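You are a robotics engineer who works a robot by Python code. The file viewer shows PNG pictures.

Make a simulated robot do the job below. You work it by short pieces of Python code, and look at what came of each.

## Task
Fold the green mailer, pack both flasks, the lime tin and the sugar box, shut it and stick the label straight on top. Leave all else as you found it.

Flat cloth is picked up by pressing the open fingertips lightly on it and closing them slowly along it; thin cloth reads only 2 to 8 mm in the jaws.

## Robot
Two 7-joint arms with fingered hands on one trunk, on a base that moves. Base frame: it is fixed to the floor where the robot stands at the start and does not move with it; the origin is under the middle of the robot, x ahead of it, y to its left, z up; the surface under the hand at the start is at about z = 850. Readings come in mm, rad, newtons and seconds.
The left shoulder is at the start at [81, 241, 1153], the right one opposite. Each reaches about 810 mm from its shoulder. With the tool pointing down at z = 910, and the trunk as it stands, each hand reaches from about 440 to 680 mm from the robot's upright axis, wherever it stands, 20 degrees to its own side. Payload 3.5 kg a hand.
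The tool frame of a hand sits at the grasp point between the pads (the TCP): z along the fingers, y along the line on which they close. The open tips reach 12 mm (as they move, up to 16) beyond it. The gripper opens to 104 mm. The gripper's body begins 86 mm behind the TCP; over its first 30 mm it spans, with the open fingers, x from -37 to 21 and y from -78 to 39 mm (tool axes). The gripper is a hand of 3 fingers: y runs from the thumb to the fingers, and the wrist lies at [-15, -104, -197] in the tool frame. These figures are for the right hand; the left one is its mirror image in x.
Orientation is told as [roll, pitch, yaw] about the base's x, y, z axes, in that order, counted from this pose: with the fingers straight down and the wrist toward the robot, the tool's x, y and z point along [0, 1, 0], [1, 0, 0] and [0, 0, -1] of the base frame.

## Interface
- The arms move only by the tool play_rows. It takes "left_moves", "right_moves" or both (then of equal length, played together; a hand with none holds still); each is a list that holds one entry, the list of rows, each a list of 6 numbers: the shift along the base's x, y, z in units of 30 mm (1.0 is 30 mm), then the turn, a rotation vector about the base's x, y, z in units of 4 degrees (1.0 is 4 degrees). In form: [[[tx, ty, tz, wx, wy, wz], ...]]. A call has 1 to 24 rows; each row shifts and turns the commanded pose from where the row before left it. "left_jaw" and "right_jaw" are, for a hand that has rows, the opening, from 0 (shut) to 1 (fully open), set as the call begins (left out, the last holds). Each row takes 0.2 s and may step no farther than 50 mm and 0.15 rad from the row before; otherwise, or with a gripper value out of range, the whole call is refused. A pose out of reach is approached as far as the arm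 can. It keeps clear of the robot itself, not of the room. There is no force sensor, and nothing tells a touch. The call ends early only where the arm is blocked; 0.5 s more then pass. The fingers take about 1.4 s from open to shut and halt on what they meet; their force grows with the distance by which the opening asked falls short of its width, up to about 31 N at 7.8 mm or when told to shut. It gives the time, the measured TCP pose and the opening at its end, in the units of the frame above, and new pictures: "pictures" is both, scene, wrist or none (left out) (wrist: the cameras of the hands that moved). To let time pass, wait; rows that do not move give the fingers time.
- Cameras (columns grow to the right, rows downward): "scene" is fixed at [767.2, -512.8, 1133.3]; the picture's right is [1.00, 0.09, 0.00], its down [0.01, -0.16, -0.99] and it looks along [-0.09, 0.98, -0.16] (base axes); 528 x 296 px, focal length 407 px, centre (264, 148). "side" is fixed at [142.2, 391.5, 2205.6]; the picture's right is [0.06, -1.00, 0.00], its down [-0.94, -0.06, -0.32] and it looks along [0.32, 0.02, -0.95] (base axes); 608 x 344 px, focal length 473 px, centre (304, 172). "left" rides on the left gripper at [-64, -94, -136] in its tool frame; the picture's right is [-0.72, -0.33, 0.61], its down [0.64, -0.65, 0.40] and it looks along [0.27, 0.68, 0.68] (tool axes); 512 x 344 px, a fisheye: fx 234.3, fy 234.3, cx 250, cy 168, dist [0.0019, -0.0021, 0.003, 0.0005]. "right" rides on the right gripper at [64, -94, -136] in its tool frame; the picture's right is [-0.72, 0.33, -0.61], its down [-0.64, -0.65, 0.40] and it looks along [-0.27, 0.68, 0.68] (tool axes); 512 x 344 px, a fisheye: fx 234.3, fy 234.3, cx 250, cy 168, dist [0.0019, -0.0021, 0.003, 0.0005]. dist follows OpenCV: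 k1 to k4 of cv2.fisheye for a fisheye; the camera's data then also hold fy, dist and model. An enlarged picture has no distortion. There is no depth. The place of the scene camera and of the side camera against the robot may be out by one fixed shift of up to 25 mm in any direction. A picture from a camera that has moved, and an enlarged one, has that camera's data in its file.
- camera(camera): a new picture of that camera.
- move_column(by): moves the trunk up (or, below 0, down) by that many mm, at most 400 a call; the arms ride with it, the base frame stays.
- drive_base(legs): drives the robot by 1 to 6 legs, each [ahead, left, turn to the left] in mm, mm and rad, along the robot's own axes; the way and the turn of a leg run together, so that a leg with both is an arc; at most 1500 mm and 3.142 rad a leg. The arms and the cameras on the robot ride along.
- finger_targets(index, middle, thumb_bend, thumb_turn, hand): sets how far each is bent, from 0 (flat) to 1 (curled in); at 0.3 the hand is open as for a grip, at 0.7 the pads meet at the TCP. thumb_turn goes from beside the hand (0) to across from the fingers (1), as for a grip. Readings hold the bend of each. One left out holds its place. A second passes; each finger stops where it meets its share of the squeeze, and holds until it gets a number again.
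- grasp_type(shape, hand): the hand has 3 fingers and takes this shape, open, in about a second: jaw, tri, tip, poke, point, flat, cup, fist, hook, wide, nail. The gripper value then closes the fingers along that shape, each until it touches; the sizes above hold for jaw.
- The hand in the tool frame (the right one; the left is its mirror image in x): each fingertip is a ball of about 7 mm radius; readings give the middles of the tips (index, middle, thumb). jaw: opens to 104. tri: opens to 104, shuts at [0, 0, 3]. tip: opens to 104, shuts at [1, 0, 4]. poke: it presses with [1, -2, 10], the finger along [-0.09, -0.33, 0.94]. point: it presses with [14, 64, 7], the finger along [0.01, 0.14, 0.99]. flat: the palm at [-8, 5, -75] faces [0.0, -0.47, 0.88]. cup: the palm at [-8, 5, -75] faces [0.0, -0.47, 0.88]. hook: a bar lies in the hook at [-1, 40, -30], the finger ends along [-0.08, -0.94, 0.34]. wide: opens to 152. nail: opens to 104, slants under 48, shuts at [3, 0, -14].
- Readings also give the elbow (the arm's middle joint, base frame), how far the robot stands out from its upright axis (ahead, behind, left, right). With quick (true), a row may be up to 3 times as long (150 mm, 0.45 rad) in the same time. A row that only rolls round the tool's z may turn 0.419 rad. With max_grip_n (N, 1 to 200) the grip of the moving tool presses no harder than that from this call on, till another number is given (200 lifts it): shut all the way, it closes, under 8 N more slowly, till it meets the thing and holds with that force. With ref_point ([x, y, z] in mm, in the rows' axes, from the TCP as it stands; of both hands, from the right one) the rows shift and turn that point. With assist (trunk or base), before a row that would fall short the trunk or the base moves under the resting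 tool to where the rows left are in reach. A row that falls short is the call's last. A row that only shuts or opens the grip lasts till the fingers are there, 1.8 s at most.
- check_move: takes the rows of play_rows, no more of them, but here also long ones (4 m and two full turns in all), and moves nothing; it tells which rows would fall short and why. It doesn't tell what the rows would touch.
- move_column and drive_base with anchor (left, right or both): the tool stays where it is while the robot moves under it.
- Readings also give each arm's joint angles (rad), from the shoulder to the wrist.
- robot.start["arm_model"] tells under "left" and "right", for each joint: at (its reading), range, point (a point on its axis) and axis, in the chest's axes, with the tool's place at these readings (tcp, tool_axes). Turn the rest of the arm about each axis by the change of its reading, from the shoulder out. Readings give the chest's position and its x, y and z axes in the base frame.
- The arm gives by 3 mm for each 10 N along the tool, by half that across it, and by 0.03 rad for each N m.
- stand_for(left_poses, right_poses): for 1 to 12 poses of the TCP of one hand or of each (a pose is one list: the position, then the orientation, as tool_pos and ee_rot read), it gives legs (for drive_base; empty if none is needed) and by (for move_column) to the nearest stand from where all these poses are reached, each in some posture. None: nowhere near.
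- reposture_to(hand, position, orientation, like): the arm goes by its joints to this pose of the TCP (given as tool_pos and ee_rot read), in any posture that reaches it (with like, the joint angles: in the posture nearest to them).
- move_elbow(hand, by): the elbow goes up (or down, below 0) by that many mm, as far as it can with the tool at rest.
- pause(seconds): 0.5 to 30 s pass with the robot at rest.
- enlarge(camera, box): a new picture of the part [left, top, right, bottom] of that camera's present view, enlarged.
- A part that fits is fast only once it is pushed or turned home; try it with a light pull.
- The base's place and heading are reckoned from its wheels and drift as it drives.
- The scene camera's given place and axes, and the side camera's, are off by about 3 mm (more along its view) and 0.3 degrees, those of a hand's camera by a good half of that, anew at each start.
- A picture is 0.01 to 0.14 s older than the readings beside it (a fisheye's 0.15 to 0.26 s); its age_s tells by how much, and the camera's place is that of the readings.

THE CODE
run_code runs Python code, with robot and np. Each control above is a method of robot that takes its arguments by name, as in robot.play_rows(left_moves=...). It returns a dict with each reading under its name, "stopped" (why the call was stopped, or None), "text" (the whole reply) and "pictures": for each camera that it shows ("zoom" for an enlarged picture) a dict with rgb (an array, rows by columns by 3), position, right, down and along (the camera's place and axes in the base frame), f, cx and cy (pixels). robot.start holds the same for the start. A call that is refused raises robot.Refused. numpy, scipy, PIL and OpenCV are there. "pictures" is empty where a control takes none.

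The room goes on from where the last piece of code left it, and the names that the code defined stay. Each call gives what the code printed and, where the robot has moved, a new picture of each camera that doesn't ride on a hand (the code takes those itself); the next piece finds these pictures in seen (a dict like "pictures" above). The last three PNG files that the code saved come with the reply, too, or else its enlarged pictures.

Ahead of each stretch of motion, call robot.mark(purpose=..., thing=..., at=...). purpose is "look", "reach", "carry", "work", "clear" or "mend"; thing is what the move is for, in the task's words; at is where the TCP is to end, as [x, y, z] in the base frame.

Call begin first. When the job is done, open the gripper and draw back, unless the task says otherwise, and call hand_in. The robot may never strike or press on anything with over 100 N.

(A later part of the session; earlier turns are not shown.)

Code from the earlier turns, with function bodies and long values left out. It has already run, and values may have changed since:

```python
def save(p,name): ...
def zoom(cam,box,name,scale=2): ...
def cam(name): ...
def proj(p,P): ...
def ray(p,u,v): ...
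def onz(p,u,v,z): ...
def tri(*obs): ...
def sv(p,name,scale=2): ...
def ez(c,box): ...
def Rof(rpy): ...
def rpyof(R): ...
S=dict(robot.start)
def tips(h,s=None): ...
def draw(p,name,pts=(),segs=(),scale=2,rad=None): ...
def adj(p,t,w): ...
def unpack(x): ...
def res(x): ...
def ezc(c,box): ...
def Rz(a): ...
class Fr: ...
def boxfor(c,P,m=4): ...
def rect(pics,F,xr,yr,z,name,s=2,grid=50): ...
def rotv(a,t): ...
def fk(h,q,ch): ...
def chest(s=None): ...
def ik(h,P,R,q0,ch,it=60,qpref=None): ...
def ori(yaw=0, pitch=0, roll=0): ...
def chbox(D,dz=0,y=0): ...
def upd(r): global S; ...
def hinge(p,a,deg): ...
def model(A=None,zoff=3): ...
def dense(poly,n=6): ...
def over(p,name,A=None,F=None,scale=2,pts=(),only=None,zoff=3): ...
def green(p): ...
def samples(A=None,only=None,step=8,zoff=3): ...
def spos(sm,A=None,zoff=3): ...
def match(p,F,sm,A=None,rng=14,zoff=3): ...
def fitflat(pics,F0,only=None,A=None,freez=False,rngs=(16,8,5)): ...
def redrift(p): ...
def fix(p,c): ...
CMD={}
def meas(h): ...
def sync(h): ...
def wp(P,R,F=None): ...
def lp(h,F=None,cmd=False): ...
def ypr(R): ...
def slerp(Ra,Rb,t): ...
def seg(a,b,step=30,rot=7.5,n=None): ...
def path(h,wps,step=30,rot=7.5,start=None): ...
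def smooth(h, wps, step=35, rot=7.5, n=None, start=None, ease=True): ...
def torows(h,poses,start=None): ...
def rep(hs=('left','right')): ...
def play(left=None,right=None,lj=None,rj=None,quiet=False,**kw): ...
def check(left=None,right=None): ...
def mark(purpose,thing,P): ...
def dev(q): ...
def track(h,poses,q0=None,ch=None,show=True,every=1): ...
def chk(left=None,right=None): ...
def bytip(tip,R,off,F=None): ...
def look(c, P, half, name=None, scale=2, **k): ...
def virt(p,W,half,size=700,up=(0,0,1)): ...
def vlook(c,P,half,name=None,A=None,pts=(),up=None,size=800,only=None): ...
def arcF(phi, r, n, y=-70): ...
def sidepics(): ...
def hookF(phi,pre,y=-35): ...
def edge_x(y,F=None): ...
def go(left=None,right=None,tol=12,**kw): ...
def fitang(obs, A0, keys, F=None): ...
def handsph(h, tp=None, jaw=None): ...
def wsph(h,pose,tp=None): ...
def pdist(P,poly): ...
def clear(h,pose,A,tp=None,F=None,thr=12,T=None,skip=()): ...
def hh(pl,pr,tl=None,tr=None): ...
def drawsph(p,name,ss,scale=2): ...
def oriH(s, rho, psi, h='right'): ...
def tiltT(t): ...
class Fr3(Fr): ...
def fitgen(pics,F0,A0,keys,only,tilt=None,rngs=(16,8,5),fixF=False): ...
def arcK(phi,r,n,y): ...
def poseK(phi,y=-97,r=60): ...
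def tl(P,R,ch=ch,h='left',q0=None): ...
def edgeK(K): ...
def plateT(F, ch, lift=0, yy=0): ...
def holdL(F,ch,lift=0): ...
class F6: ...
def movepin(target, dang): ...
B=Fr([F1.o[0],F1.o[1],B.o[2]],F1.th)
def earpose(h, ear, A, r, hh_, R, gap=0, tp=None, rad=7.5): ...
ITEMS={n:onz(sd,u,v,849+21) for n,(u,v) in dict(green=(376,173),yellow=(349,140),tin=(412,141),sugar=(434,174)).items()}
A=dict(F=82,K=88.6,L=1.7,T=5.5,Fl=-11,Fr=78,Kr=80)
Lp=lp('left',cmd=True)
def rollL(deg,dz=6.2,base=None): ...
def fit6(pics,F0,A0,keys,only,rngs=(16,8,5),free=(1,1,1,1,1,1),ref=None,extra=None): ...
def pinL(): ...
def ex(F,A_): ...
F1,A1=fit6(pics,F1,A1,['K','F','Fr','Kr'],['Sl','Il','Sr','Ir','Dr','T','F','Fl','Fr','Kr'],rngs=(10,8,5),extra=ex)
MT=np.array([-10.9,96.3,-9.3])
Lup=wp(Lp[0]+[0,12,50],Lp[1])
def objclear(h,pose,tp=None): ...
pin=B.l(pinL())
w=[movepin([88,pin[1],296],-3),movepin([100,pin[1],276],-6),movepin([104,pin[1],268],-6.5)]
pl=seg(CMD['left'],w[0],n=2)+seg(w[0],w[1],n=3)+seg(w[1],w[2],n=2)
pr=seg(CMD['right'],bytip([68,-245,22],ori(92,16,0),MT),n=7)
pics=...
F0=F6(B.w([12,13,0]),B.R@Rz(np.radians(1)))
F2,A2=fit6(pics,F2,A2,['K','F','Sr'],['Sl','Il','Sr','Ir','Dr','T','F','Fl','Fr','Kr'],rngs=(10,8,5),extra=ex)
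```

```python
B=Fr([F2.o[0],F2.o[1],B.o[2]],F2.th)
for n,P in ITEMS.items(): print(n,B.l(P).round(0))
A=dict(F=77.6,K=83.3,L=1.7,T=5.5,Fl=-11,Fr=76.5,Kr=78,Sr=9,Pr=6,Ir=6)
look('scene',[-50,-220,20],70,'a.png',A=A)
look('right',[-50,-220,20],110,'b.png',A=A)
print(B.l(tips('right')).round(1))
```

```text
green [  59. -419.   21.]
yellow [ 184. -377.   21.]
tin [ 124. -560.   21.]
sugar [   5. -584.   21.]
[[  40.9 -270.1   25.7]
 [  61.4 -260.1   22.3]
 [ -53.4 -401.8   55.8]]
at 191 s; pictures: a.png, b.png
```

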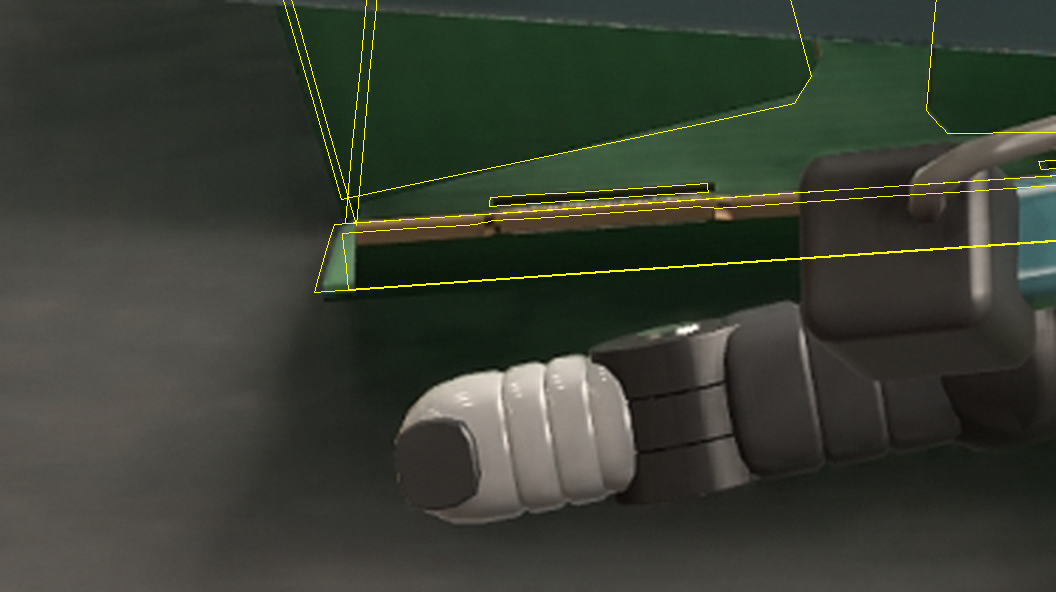

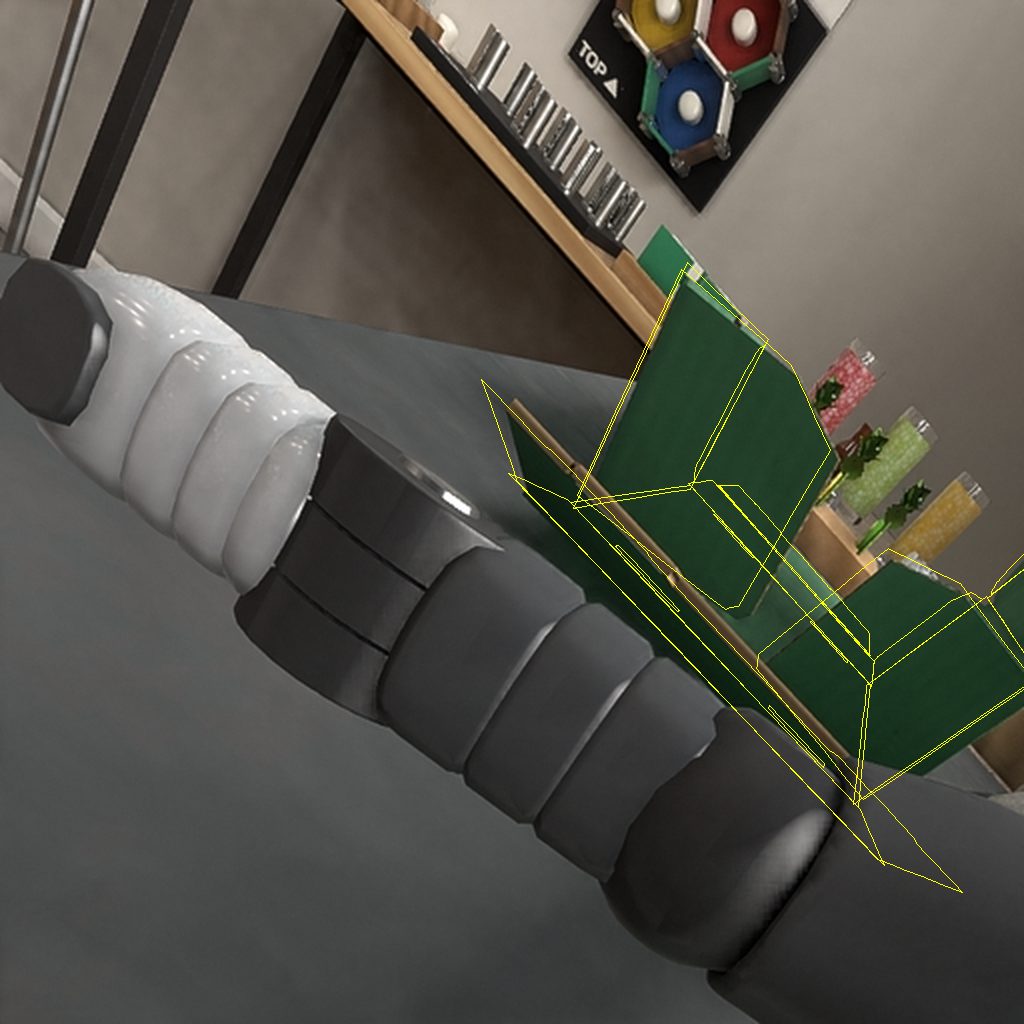

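```python
def edgeS(phi,r=165): return np.array([0,-116-r*np.cos(np.radians(phi)),1.5+r*np.sin(np.radians(phi))])
pr=[bytip(edgeS(ph)+[x,15+d,-22-d*0.6],ori(91,16+dp,0),MT) for ph,x,d,dp in ((19,60,1,0),(25,57,3,1),(31,54,5,2),(37,51,7,3),(41,50,8,4))]
go(None,pr)
print(B.l(tips('right')).round(1),S['right_fingertips']);rep(['left'])
A_=dict(A,Sr=41,Pr=0,Ir=0)
look('scene',[-20,-200,60],130,'a.png',A=A_)
look('left',[0,-190,60],130,'b.png',A=A_)
look('side',[0,-190,60],130,'c.png',A=A_)
```

```text
right pos [  39.7 -306.4   42.9] ypr [90.8 19.7 -0.1] meas-cmd [-0.9 -1.4  1.6] 0.4 w 149.4 q [ 0.22  1.09 -0.37  1.77  1.99 -0.97 -1.29] elb [-176. -619.  242.]
[[  28.5 -230.1   84. ]
 [  50.2 -221.7   79.3]
 [ -67.8 -361.3  108.5]] [[10.1, 85.8, -12.9], [-11.8, 91.8, -5.8], [108.2, -28.1, -80.0]]
left pos [100.3 -50.2 273.6] ypr [-42.3  14.1  -3.8] meas-cmd [0.  0.3 3.8] 0.7 w 8.4 q [ 1.6   0.38 -1.3   1.53  1.47 -0.92  0.11] elb [-199.  244.  372.]
at 193 s; pictures: scene, side, a.png, b.png, c.png
```

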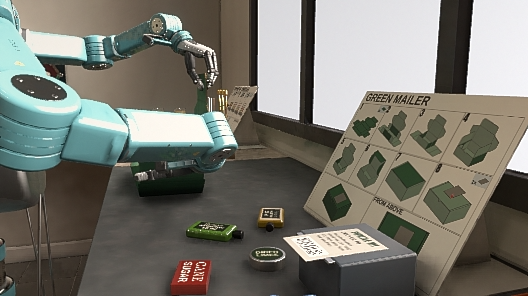

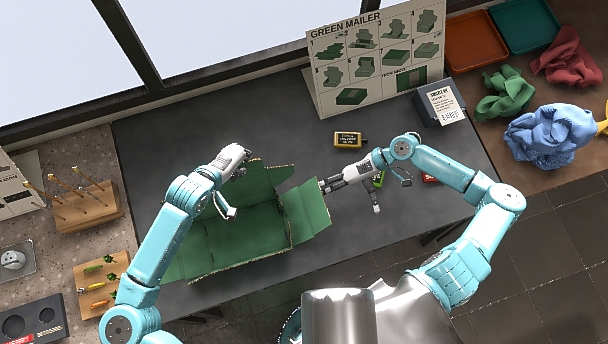

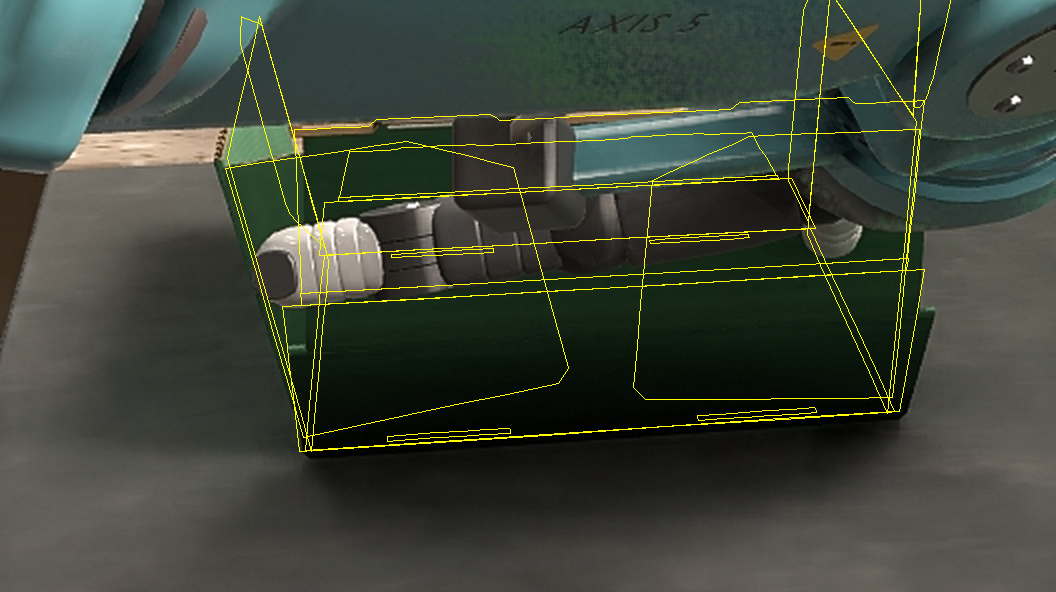

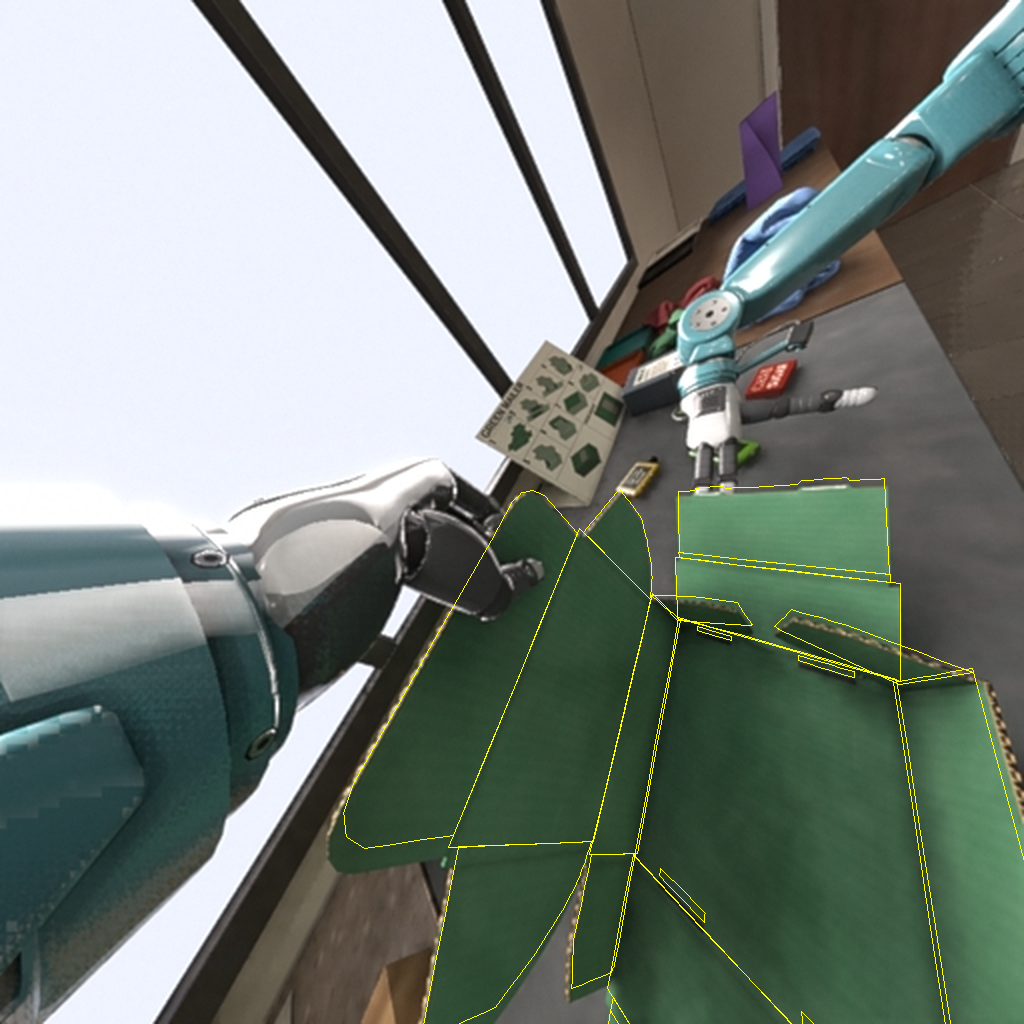

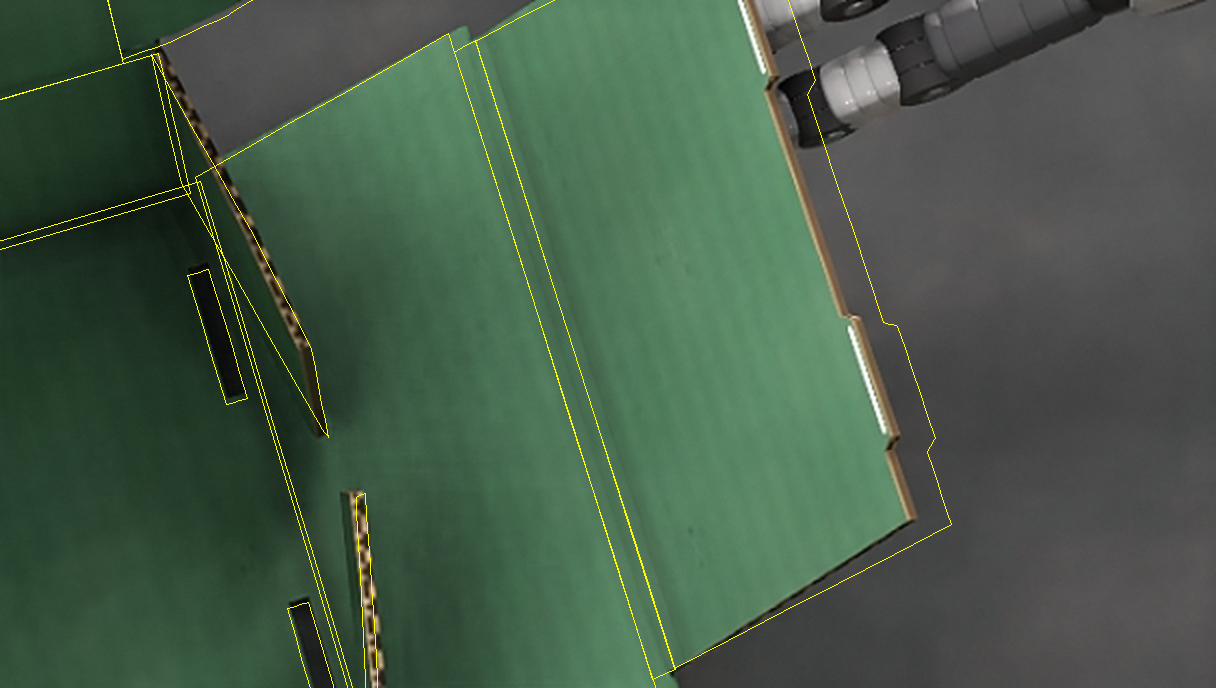

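```python
def sidept(S_,al,d,x=0,sy=-1,out=9.0):
    # point at d along the inner wall from its hinge, 'out' off its outer face; spine angle al shared equally
    m='r' if sy<0 else 'l';model({'S'+m:S_,'P'+m:al/2,'I'+m:al/2});T=model.Ts['I'+m]
    return (T@np.array([x,sy*(204+d),1.5-out,1]))[:3]
for S_,al in((31,22),(30,24),(32,20)): print(sidept(S_,al,79,out=0).round(1),sidept(S_,al,40).round(1))
MT=np.array([-11.8,91.8,-5.8])
pr=[bytip(sidept(S_,al,d,x),ori(90,pit,0),MT) for S_,al,d,x,pit in ((38,24,48,46,21),(46,26,47,42,22),(54,28,47,38,23),(61,30,48,35,24),(66,32,49,33,25))]
for p in pr: print(B.l(p[0]+p[1]@MT).round(0))
Pc,Rc=lp('left',cmd=True);pin=B.l(pinL());print(pin)
Lw=wp(Pc+[74-pin[0],0,-1],rotv([0,-1,0],np.radians(4))@Rc)
pl=[CMD['left']]*2+seg(CMD['left'],Lw,n=4)
mark('work','right side wall of the green mailer',pr[-1][0])
go(pl,pr)
print(B.l(tips('right')).round(1),S['right_fingertips'],B.l(pinL()).round(1))
A_=dict(A,K=88.5,Sr=66,Pr=16,Ir=16,Kr=82)
look('scene',[-20,-170,70],140,'a.png',A=A_)
look('left',[0,-150,70],110,'b.png',A=A_)
look('side',[0,-150,60],130,'c.png',A=A_)
```

```text
[   0.  -238.2  110.9] [   0.  -221.9   74.4]
[   0.  -237.8  110.5] [   0.  -222.2   73.7]
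[   0.  -238.6  111.3] [   0.  -221.7   75. ]
[  46. -215.   95.]
[  42. -199.  108.]
[  38. -182.  119.]
[  35. -165.  127.]
[  33. -152.  132.]
[ 95.949 -48.102 272.839]
left pos [ 79.8 -50.4 273.3] ypr [-42.4  17.   -1.4] meas-cmd [1.5 0.1 4.5] 0.6 w 8.4 q [ 1.58  0.47 -1.3   1.71  1.36 -0.88  0.22] elb [-213.  266.  364.]
right pos [  22.1 -232.1   90. ] ypr [89.8 24.9 -0.4] meas-cmd [0.9 0.8 1.9] 0.5 w 150.0 q [ 0.32  1.05 -0.45  1.96  1.88 -0.84 -1.03] elb [-161. -608.  231.]
[[  12.8 -161.3  137.8]
 [  34.1 -149.9  138.1]
 [ -86.8 -290.9  149.9]] [[9.2, 84.4, -13.6], [-12.1, 94.8, -8.9], [108.2, -28.1, -80.0]] [ 75.5 -48.4 272.2]
at 194 s; pictures: scene, side, a.png, b.png, c.png
```

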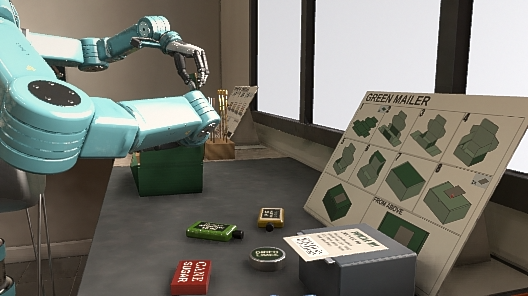

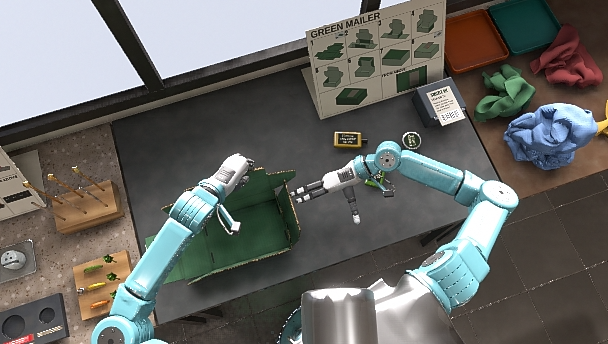

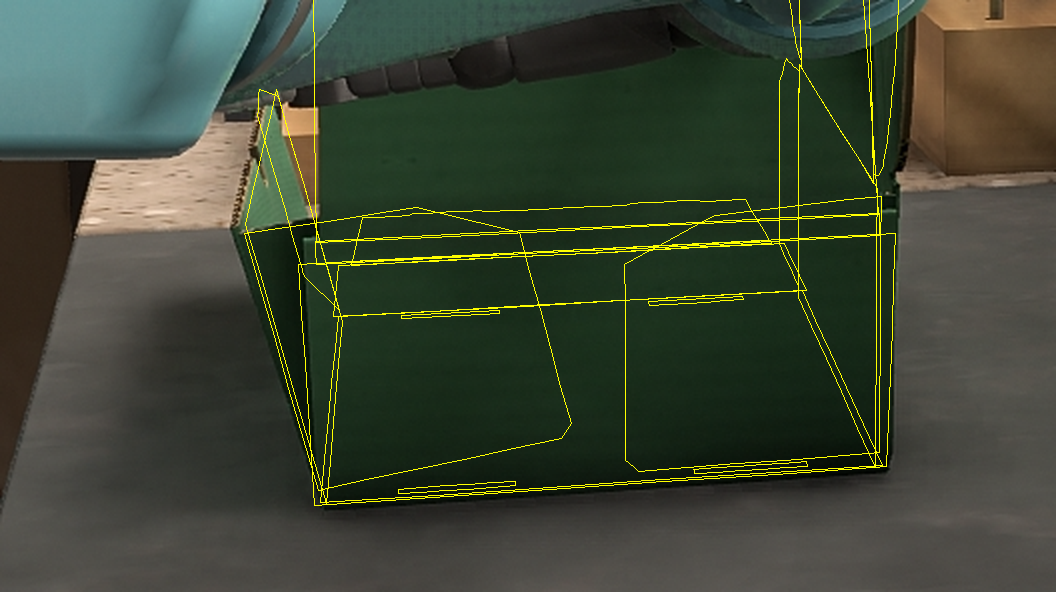

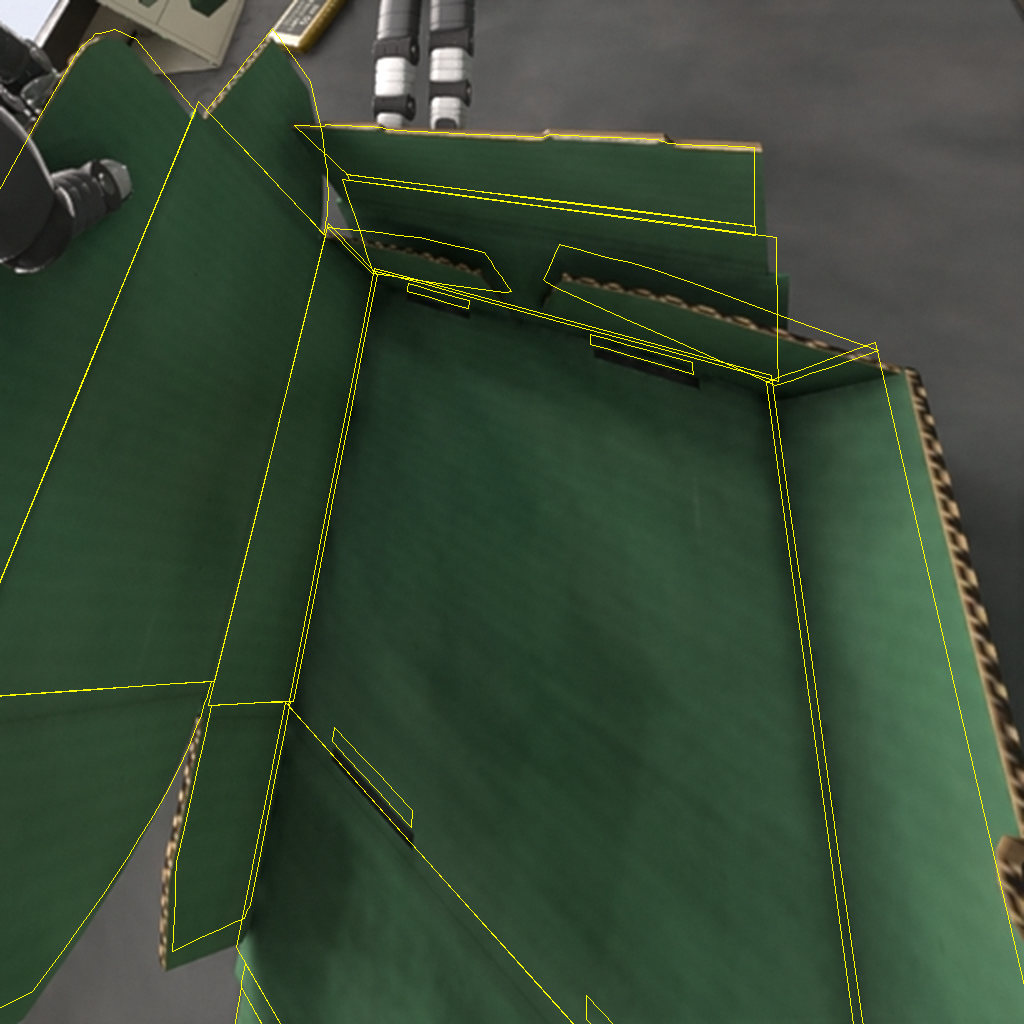

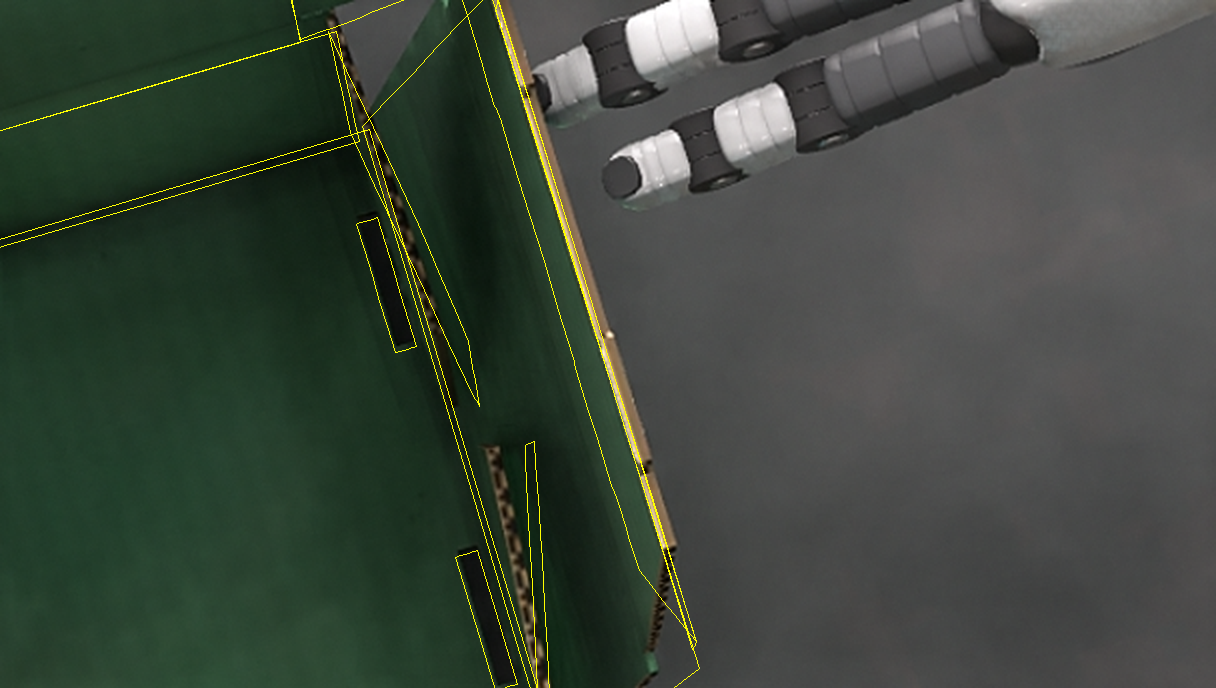

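```python
JT=np.array([-2.5,39.5,6.0])
end=bytip([18,-146,128],ori(90,33,0),JT)
P0,R0=CMD['right'];pr=[]
for t,tz in ((.05,0),(.17,.05),(.32,.15),(.48,.3),(.64,.48),(.8,.68),(.93,.88),(1,1)):
    P=P0+(end[0]-P0)*[t,t,tz];pr.append((P,slerp(R0,end[1],t)))
go(None,pr,rj=0.62)
print(B.l(tips('right')).round(1),S['right_fingertips'],S['right_shape'],S['right_bend'])
A_=dict(A,K=88.5,Sr=76,Pr=7,Ir=7,Kr=86,Fr=84,F=75.5)
look('scene',[-20,-170,90],140,'a.png',A=A_)
look('left',[0,-150,70],110,'b.png',A=A_)
look('right',[0,-140,100],130,'c.png',A=A_)
```

```text
right pos [  16.8 -181.8  110.8] ypr [90.  32.7  0.1] meas-cmd [ 1.3  0.6 -0.7] 0.3 w 65.8 q [ 0.36  0.93 -0.47  1.98  1.86 -0.79 -1.  ] elb [-155. -583.  210.]
[[  11.1 -146.5  129.1]
 [  28.4 -142.9  131.7]
 [  17.4 -214.2   86.7]] [[5.8, 39.6, 3.7], [-11.5, 44.1, 3.4], [-0.6, -40.3, 2.8]] jaw [0.45, 0.41, 0.47, 1.0]
at 197 s; pictures: scene, side, a.png, b.png, c.png
```

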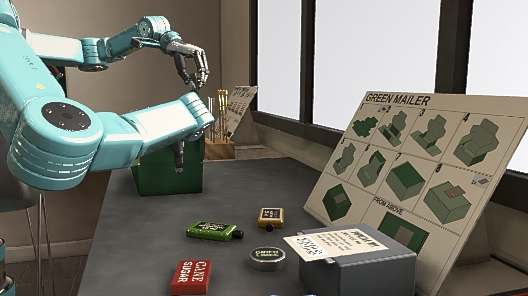

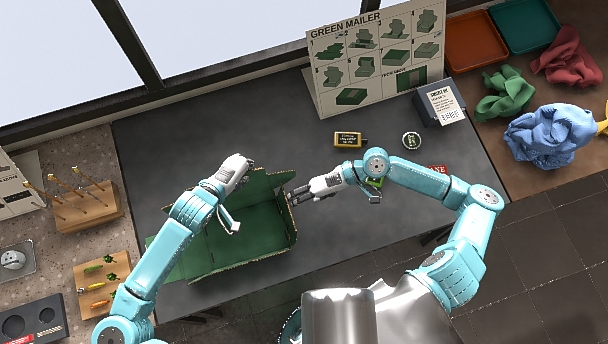

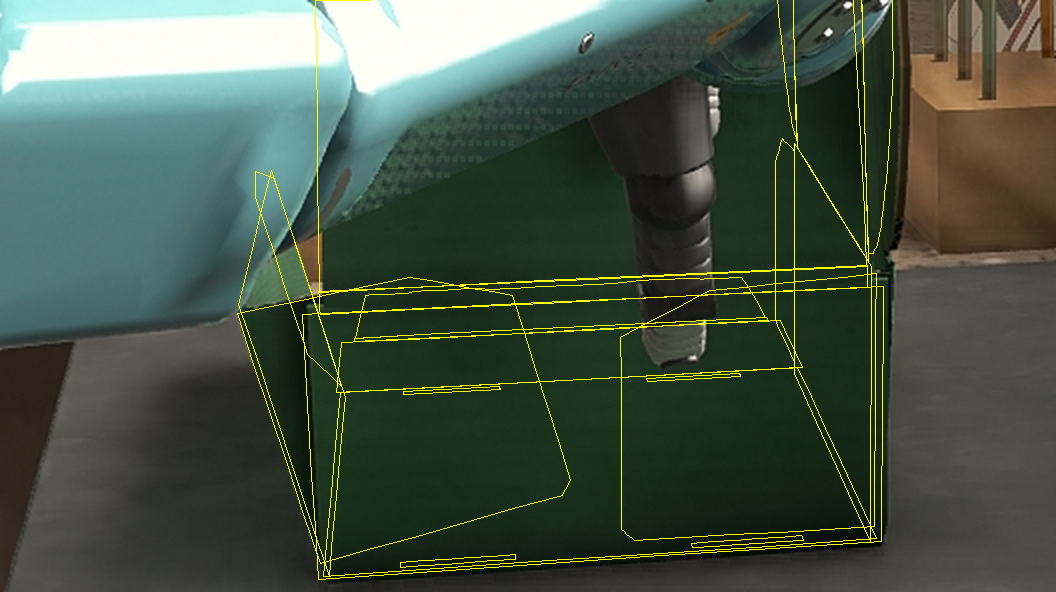

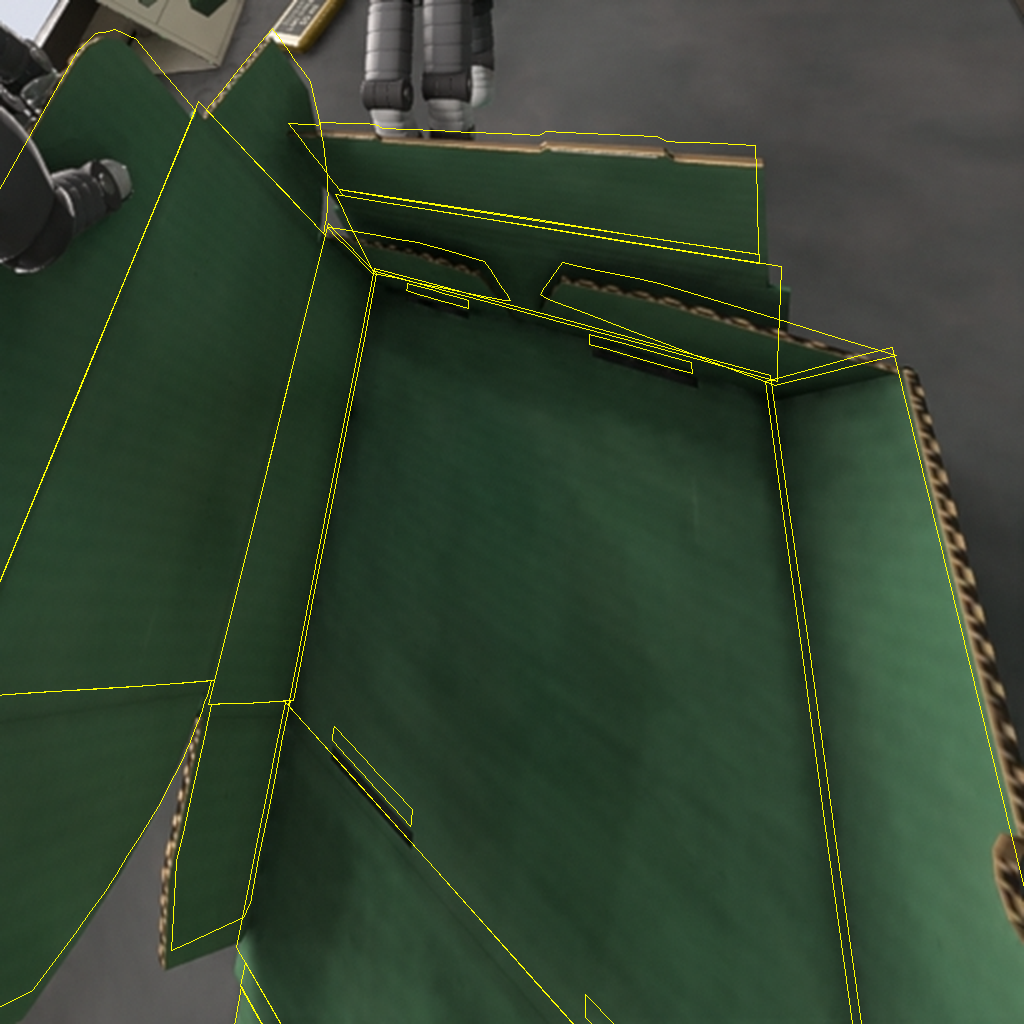

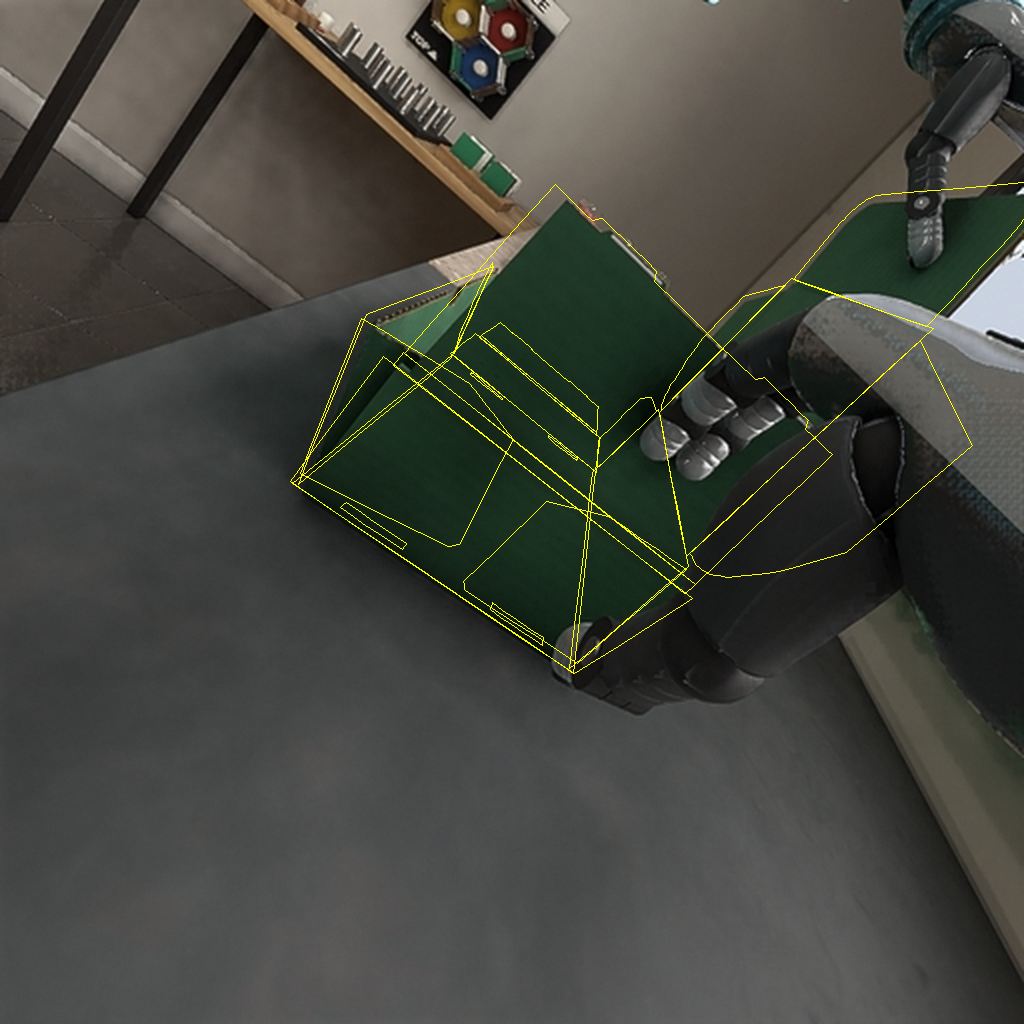

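```python
JT=np.array([-2.8,42,3.6])
pr=[];
for S_,al,d,pit in ((81,17,47,33),(87,20,48,32),(90,27,50,31),(90,38,52,29),(90,50,53,27)):
    p=bytip(sidept(S_,al,d,12),ori(90,pit,0),JT);pr.append(p)
    print(B.l(p[0]+p[1]@JT).round(0),clear('right',p,dict(A_,Sr=S_,Pr=al/2,Ir=al/2,Kr=90,Fr=90)),hh(CMD['left'],p))
Pc,Rc=lp('left',cmd=True)
pl=seg(CMD['left'],wp(Pc+[-2.5,0,-2],Rc),n=2)
go(pl,pr)
print(B.l(tips('right')).round(1),S['right_fingertips'])
A_=dict(A,K=89,Sr=90,Pr=25,Ir=25,Kr=90,Fr=90,F=77)
look('scene',[-20,-130,70],140,'a.png',A=A_)
look('left',[0,-110,70],110,'b.png',A=A_)
look('right',[-30,-120,70],100,'c.png',A=A_)
```

```text
[  12. -131.  136.] {'Ir': (-2, (-11, 44, 3))} 119
[  12. -114.  138.] {'Ir': (-2, (-11, 44, 3))} 106
[  12. -100.  138.] {'Ir': (-2, (-11, 44, 3))} 97
[ 12. -89. 136.] {'Ir': (-2, (-11, 44, 3))} 92
[ 12. -78. 130.] {'Ir': (-1, (-11, 44, 3))} 89
left pos [ 76.7 -50.5 272.1] ypr [-42.4  17.   -1.4] meas-cmd [ 0.9 -0.   5.3] 0.6 w 8.4 q [ 1.58  0.47 -1.3   1.72  1.35 -0.88  0.23] elb [-215.  267.  366.]
right pos [   8.1 -115.5  113.1] ypr [90.1 26.5 -0.1] meas-cmd [-1.1  2.  -0.9] 0.5 w 62.4 q [ 0.59  0.79 -0.69  2.    1.49 -0.82 -0.61] elb [-113. -536.  198.]
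[[   2.2  -78.4  127.5]
 [  19.4  -79.5  127.3]
 [   8.8 -150.3   92.6]] [[5.8, 39.6, 3.7], [-11.4, 38.5, 3.4], [-0.6, -40.3, 2.8]]
at 198 s; pictures: scene, side, a.png, b.png, c.png
```

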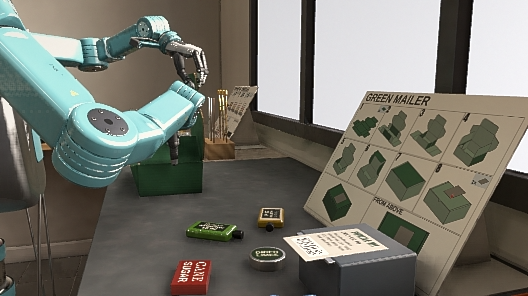

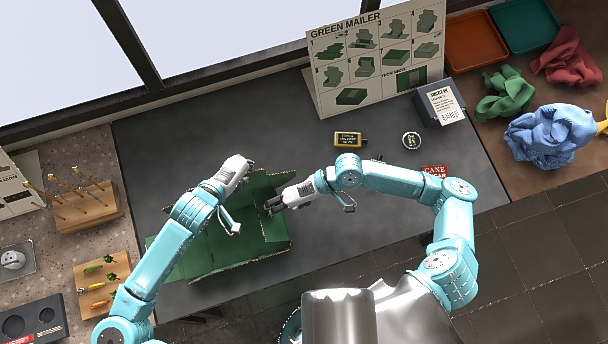

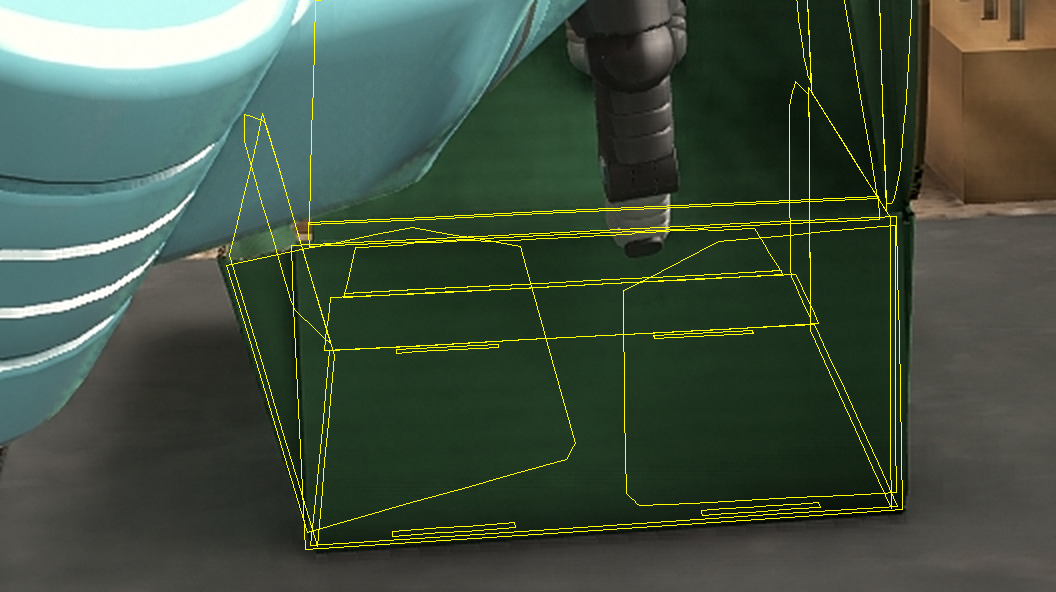

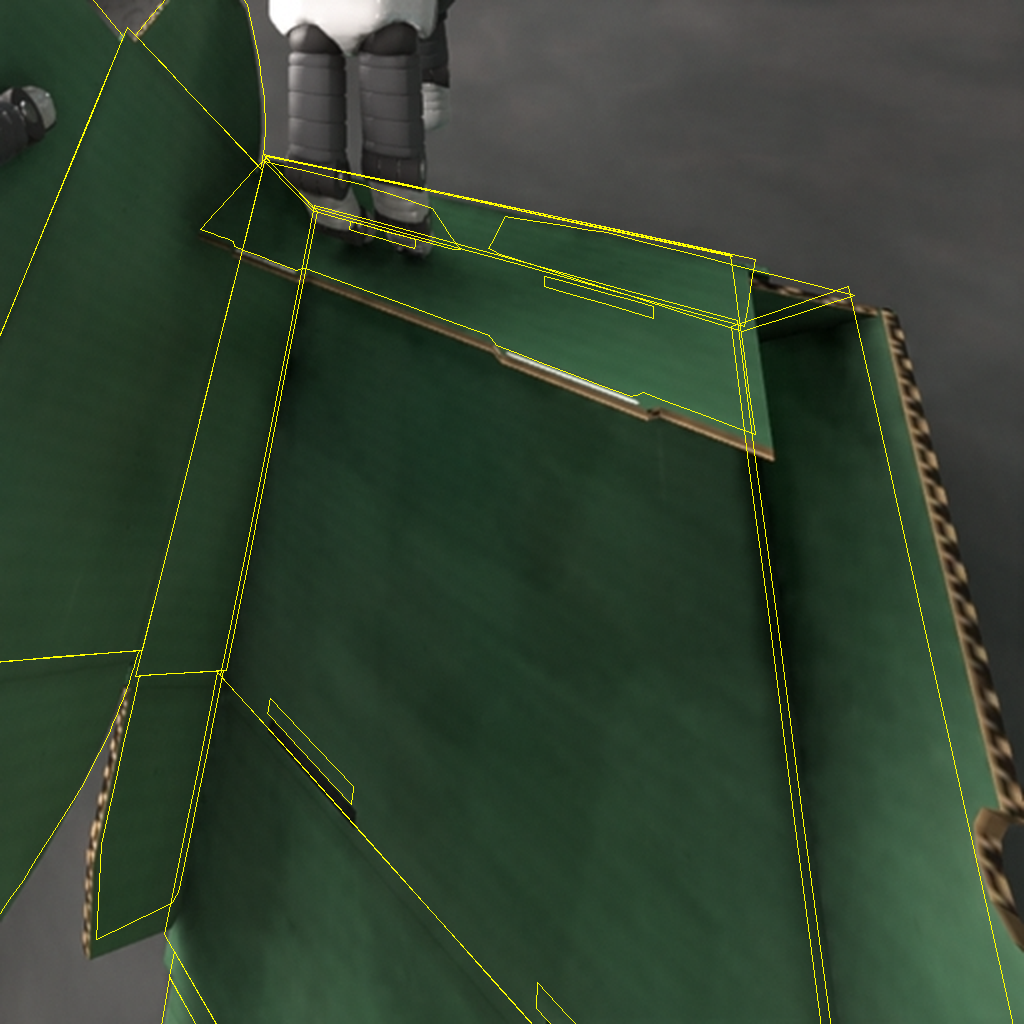

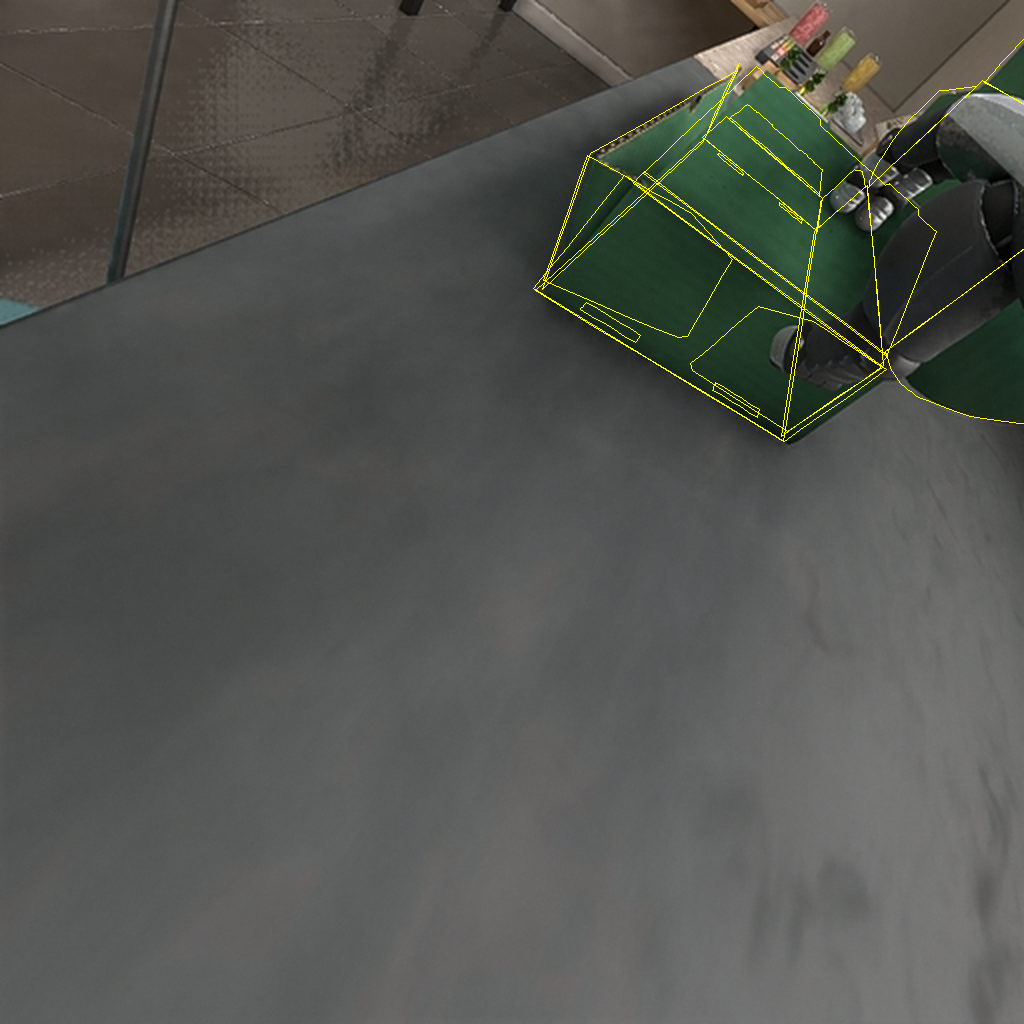

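```python
JT=np.array([-2.8,38,3.6])
pr=[]
for S_,al,d,pit in ((90,60,53,25),(90,71,53,23),(90,81,53,21)):
    p=bytip(sidept(S_,al,d,8),ori(90,pit,0),JT);pr.append(p)
    print(B.l(p[0]+p[1]@JT).round(0),B.l(p[0]+p[1]@[0,-39,3]).round(0))
go(None,pr,rj=0.6)
print(B.l(tips('right')).round(1),S['right_fingertips'])
A_=dict(A,K=89,Sr=90,Pr=40,Ir=41,Kr=90,Fr=90,F=77)
look('side',[-40,-110,70],90,'a.png',A=A_)
look('left',[-30,-110,70],90,'b.png')
look('right',[-50,-120,70],70,'c.png')
```

```text
[  8. -71. 123.] [   5. -141.   91.]
[  8. -65. 114.] [   5. -136.   85.]
[  8. -61. 105.] [   5. -133.   78.]
right pos [  6.8 -98.   95.3] ypr [89.9 21.1 -0.1] meas-cmd [ 1.6 -0.4  0.4] 0.2 w 61.0 q [ 0.66  0.71 -0.77  1.97  1.34 -0.88 -0.49] elb [-103. -512.  192.]
[[   1.   -59.7  106.1]
 [  17.9  -62.4  106.2]
 [   6.4 -133.    79.1]] [[5.8, 39.6, 3.7], [-11.1, 37.1, 2.7], [0.4, -38.5, 2.5]]
at 199 s; pictures: scene, side, a.png, b.png, c.png
```

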